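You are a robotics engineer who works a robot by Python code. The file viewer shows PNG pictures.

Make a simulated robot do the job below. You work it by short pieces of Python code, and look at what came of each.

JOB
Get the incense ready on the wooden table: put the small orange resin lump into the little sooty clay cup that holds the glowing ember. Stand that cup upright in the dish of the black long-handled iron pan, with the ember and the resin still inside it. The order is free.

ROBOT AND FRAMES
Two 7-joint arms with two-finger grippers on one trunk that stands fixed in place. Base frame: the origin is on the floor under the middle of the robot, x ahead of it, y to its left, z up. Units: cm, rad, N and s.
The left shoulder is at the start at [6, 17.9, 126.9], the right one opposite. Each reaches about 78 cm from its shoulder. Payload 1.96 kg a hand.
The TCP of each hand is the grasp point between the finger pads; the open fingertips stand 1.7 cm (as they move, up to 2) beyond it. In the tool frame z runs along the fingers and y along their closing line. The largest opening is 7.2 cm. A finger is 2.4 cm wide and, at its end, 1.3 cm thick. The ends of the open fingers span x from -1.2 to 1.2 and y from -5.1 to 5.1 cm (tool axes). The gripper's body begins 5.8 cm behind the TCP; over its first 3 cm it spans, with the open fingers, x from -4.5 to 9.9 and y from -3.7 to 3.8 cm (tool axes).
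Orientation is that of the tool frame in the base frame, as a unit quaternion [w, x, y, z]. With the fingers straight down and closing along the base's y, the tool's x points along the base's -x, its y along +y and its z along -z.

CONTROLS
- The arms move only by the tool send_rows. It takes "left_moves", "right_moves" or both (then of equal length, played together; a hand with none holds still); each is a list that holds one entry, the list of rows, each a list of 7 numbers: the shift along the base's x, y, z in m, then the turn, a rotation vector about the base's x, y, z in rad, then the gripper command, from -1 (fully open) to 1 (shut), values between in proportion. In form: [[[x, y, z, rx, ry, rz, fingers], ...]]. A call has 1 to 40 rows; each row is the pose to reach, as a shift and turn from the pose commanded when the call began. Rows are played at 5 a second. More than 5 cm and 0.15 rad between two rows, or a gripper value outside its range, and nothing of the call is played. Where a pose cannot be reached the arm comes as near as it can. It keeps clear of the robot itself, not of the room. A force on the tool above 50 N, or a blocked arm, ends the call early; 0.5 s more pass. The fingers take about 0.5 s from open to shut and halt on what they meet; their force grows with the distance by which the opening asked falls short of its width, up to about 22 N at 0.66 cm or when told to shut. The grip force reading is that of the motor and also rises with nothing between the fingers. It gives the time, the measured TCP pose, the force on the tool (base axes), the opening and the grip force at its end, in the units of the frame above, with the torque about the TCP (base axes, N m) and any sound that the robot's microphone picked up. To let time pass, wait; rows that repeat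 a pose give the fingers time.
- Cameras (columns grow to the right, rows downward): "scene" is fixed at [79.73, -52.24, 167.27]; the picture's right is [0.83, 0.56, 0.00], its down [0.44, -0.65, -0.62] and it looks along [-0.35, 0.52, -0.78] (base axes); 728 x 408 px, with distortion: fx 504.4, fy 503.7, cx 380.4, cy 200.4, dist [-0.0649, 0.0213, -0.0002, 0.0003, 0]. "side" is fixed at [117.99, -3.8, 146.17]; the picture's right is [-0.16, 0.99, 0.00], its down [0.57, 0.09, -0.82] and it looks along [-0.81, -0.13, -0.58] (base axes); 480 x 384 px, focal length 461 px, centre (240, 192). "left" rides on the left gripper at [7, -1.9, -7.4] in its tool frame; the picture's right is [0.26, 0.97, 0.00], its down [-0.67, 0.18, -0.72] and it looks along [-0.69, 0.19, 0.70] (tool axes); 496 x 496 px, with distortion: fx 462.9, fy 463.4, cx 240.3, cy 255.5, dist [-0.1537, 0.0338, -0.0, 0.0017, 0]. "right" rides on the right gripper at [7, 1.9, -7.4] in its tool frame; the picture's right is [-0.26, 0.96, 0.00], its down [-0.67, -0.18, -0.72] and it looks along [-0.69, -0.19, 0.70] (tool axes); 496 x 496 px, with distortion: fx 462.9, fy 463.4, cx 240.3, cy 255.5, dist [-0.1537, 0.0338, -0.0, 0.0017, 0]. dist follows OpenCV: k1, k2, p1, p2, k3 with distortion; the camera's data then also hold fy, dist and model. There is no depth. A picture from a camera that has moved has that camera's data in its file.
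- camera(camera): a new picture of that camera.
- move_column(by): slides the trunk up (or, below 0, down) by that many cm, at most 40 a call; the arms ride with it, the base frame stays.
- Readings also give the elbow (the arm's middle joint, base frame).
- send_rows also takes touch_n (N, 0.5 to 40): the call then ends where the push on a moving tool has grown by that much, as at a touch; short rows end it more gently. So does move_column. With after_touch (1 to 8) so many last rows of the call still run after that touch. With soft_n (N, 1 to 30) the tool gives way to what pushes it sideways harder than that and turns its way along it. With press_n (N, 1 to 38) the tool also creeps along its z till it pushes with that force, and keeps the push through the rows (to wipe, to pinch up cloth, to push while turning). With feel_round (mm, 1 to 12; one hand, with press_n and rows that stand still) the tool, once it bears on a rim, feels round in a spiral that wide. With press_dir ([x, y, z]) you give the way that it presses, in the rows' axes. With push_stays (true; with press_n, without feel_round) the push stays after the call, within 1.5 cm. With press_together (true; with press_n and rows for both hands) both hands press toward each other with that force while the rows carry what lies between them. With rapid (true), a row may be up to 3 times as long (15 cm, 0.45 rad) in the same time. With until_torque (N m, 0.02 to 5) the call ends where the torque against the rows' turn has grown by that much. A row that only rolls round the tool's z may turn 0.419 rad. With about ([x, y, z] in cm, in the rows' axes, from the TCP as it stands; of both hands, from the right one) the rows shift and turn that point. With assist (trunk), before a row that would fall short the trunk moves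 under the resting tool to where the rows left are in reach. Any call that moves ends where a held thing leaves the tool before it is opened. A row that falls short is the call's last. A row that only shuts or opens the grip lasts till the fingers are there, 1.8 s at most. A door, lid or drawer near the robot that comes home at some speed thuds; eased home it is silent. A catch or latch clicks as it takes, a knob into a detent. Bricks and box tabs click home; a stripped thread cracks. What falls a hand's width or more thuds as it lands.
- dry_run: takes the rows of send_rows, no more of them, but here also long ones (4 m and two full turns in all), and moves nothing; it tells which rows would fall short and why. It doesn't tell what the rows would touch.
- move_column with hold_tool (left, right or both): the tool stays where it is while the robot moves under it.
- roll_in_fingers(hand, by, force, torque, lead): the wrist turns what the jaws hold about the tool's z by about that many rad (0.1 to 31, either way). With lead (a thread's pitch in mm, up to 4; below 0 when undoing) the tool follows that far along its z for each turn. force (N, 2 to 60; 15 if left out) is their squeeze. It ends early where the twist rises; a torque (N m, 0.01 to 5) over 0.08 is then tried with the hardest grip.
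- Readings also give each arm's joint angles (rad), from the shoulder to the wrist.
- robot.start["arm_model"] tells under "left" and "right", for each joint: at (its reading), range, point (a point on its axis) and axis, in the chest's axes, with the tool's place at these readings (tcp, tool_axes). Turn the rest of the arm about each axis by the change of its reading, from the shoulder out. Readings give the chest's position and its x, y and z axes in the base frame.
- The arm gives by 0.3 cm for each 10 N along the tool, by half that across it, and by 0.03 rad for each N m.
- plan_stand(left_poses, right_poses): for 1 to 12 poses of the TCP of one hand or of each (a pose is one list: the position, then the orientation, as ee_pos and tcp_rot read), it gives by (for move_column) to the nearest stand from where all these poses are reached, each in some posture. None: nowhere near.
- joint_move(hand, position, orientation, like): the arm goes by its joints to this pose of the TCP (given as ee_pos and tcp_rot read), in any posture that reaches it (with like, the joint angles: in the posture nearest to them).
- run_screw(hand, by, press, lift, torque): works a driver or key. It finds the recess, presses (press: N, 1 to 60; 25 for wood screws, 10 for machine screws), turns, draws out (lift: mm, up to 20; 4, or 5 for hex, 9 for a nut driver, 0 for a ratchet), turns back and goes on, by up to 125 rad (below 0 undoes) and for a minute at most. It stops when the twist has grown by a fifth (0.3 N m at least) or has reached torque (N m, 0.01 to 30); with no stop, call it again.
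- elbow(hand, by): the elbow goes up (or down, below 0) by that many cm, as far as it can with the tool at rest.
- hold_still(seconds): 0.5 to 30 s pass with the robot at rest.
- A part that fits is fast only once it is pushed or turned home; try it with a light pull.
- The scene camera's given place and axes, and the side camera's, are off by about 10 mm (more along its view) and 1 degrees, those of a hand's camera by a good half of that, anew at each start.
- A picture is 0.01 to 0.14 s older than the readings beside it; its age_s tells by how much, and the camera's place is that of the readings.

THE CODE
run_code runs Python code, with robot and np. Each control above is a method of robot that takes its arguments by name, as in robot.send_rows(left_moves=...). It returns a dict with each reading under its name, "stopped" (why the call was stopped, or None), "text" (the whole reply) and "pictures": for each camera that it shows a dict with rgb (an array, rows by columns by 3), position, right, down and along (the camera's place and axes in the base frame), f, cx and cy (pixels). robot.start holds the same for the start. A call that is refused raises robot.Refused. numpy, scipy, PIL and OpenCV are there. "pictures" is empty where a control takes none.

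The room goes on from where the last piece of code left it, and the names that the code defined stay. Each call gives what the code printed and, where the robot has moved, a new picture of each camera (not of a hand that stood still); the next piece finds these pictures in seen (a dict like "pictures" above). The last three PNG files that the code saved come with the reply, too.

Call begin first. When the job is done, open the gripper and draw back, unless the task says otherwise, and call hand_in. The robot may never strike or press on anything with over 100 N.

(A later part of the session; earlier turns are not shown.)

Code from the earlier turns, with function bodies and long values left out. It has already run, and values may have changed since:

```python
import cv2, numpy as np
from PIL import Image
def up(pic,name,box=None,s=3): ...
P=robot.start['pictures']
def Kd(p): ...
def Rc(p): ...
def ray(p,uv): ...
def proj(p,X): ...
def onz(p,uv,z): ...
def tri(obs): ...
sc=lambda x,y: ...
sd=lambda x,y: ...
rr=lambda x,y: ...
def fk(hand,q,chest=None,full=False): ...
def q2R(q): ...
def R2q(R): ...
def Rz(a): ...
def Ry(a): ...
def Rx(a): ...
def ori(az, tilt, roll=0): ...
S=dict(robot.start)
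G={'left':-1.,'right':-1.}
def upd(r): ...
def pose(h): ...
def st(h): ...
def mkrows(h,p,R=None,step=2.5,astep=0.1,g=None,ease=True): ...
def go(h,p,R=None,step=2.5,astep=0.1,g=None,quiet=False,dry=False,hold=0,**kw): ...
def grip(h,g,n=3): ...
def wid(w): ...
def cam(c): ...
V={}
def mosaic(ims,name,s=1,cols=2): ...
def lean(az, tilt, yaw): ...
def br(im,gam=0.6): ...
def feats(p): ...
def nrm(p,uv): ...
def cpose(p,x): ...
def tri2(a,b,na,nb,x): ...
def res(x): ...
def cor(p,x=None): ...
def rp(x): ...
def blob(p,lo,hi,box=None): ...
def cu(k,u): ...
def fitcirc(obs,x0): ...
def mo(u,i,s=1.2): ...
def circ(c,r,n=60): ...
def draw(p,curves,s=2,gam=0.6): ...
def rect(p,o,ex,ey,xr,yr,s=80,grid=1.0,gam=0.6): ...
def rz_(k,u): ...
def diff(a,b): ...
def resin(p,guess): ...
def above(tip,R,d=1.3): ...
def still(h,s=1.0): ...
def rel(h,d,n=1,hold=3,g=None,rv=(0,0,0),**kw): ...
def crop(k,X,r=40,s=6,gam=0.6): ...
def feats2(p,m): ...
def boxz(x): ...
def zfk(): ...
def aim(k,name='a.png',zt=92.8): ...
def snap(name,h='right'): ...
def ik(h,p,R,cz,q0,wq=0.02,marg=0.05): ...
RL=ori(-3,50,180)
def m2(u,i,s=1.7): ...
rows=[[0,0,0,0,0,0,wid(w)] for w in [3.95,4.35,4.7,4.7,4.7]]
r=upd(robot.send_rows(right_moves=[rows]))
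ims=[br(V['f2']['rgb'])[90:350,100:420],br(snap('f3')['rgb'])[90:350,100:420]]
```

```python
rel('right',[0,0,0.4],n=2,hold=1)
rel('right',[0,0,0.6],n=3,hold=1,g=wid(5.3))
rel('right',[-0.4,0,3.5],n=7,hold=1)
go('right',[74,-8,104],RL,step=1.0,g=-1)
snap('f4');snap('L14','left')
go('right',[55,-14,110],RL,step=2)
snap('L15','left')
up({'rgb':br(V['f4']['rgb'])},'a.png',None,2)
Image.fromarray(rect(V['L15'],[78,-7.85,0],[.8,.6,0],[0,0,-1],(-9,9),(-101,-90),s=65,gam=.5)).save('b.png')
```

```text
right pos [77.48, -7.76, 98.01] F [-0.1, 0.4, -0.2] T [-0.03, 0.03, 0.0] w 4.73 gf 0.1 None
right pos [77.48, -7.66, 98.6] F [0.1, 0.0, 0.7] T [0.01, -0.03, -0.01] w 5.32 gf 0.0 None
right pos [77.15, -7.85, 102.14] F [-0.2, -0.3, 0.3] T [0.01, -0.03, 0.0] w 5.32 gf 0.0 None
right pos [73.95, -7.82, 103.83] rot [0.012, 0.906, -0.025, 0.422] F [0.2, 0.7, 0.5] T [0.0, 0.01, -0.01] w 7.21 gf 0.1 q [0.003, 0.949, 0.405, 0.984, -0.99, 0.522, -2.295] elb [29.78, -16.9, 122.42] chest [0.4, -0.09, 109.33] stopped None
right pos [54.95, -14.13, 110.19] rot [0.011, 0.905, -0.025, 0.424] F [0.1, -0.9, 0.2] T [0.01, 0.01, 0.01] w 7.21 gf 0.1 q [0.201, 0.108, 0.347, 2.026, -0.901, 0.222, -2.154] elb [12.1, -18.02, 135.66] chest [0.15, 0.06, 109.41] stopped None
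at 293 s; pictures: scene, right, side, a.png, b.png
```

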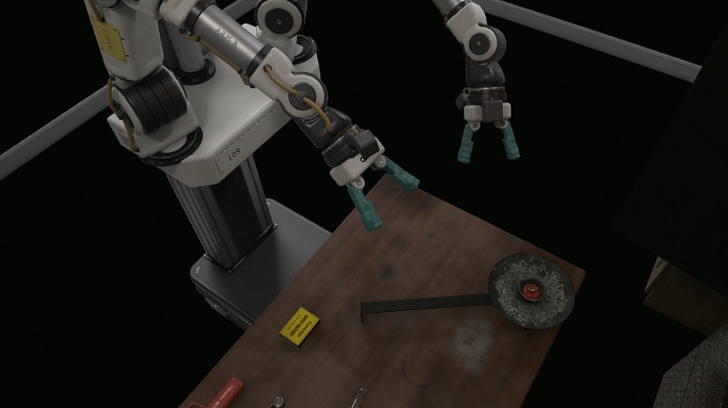

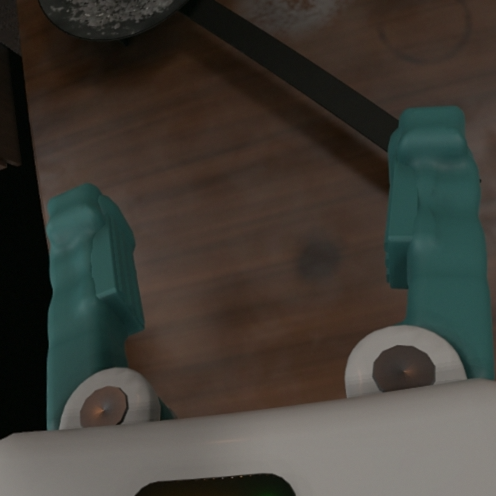

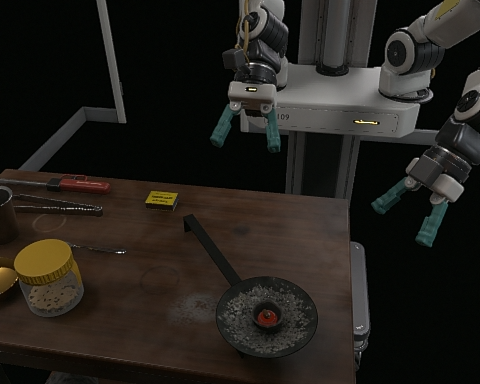

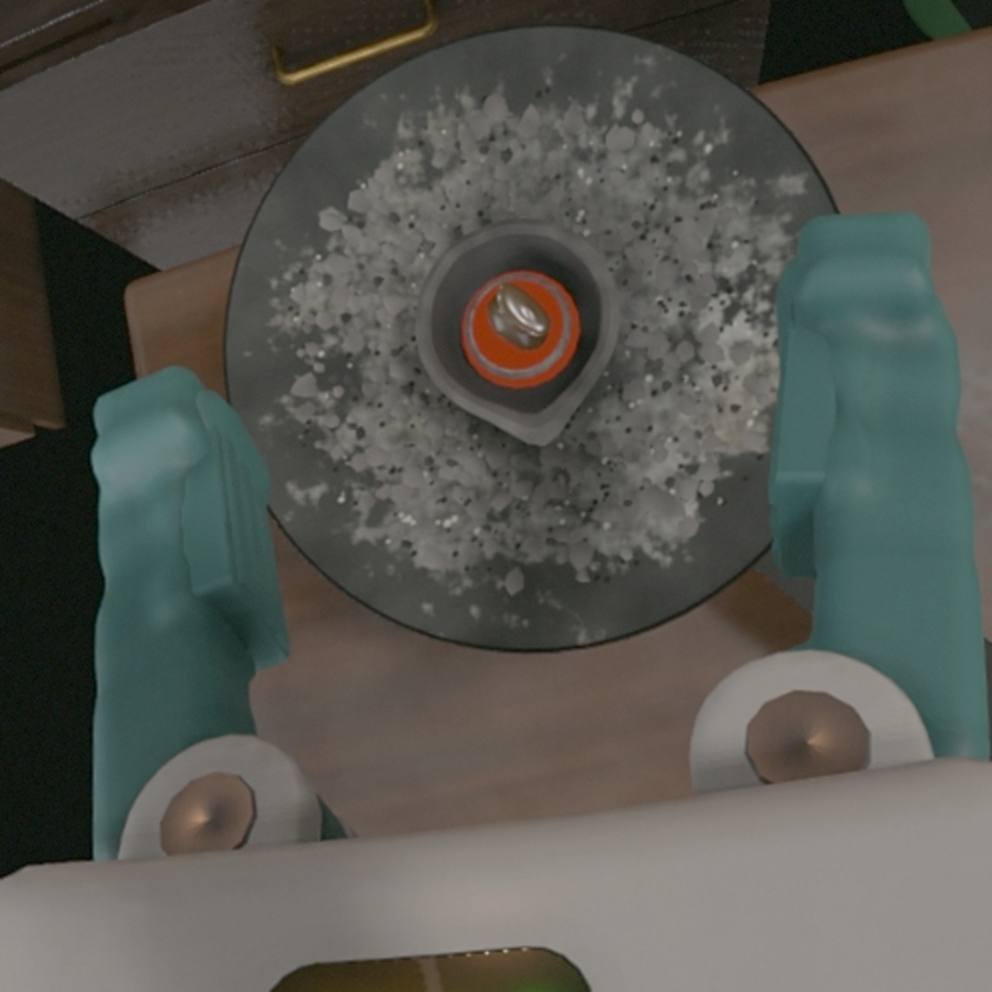

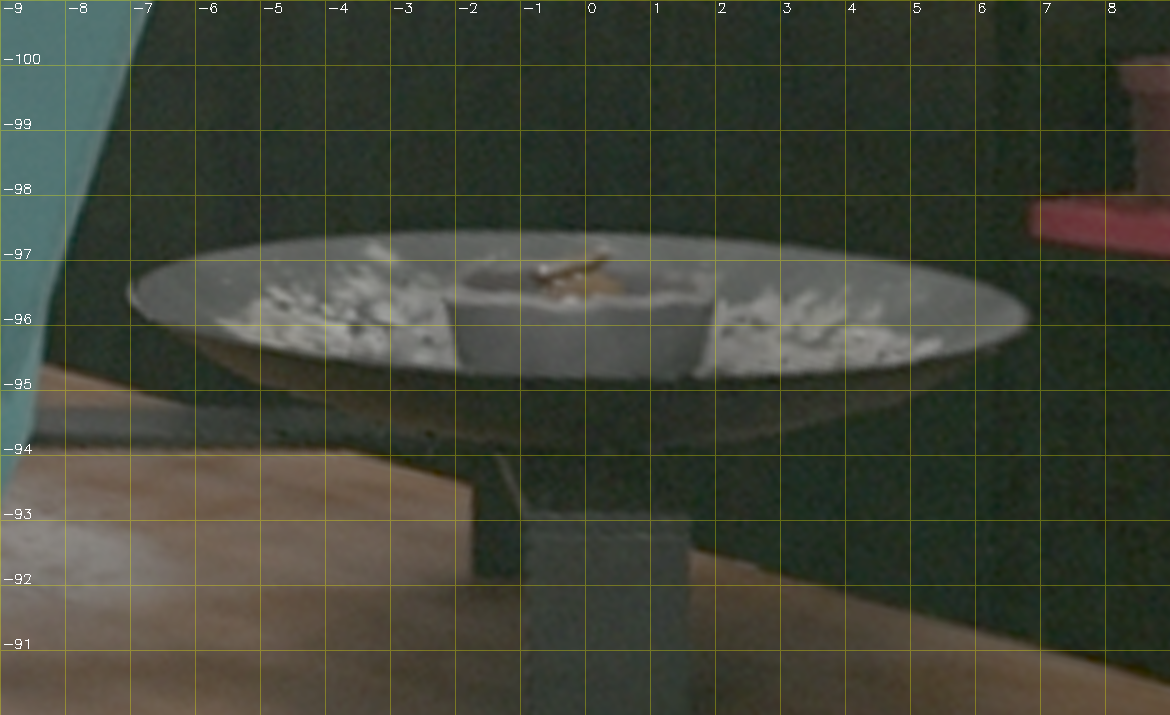

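```python
go('left',[50,20,104],ori(-30,40))
still('right',5)
s1=cam('scene');s2=cam('side')
a=np.hstack([br(P['side']['rgb'])[160:384,0:380],br(s2['rgb'])[160:384,0:380]])
b=np.hstack([br(P['scene']['rgb'])[184:408,210:590],br(s1['rgb'])[184:408,210:590]])
Image.fromarray(cv2.resize(np.vstack([a,b]),None,fx=2.3,fy=2.3,interpolation=cv2.INTER_CUBIC)).save('a.png')
```

```text
left pos [49.88, 20.15, 103.94] rot [0.331, 0.242, 0.908, -0.089] F [0.8, 0.4, -0.3] T [-0.01, 0.0, 0.01] w 7.24 gf 0.0 q [1.258, 0.335, 1.121, 2.089, 0.431, 0.405, -1.121] elb [11.97, 26.79, 134.34] chest [0.25, 0.03, 109.31] stopped None
right pos [54.92, -13.98, 110.03] F [-0.6, 0.2, 0.0] T [0.01, -0.01, 0.02] w 7.21 gf 0.1
at 300 s; pictures: scene, left, side, a.png
```

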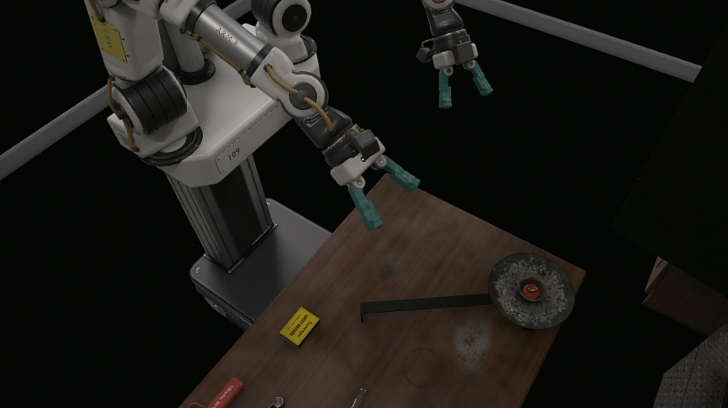

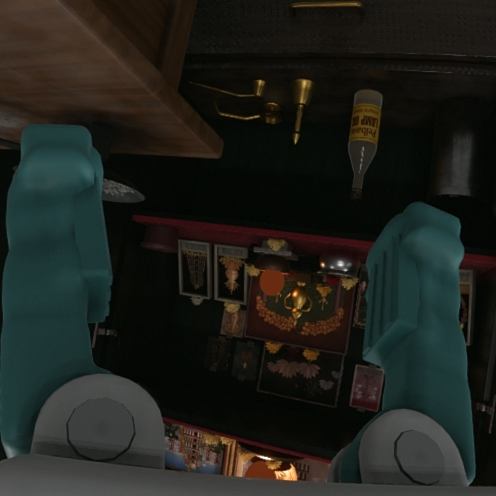

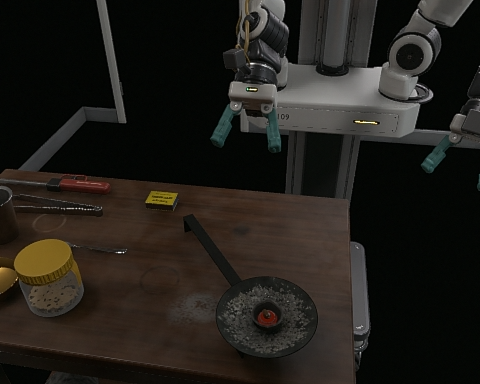

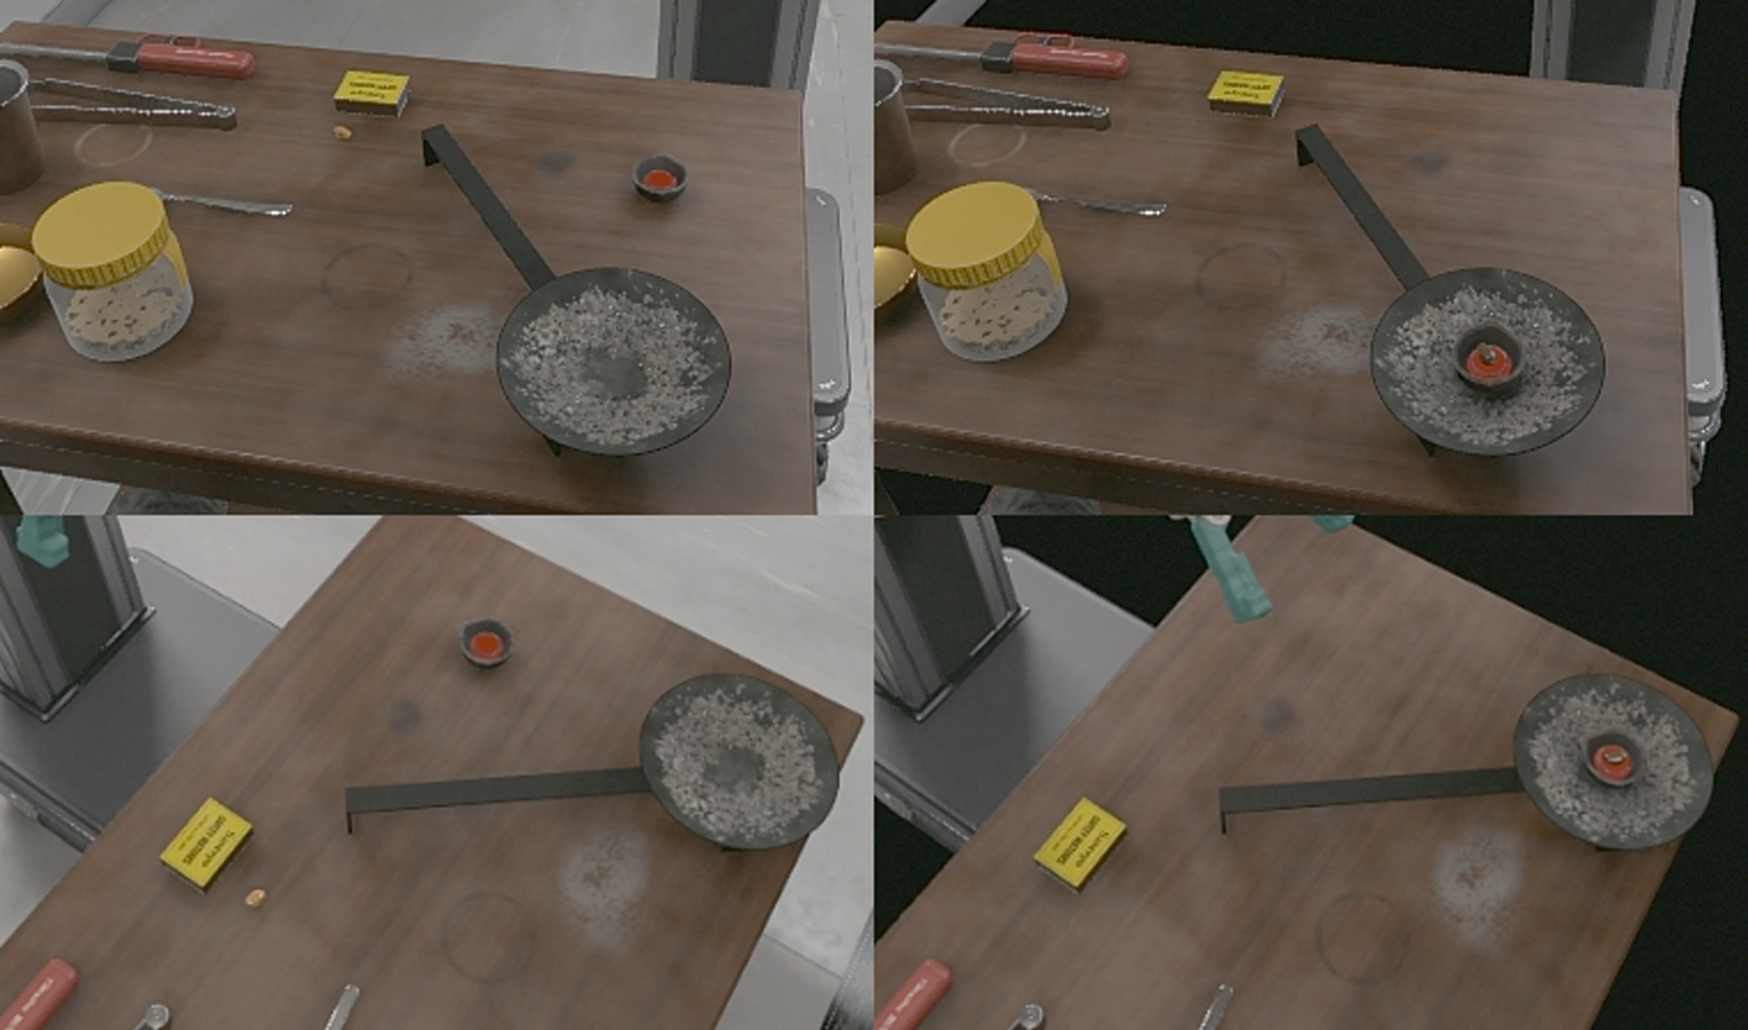

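Request:
hand_in()

```text
Handed in.
```

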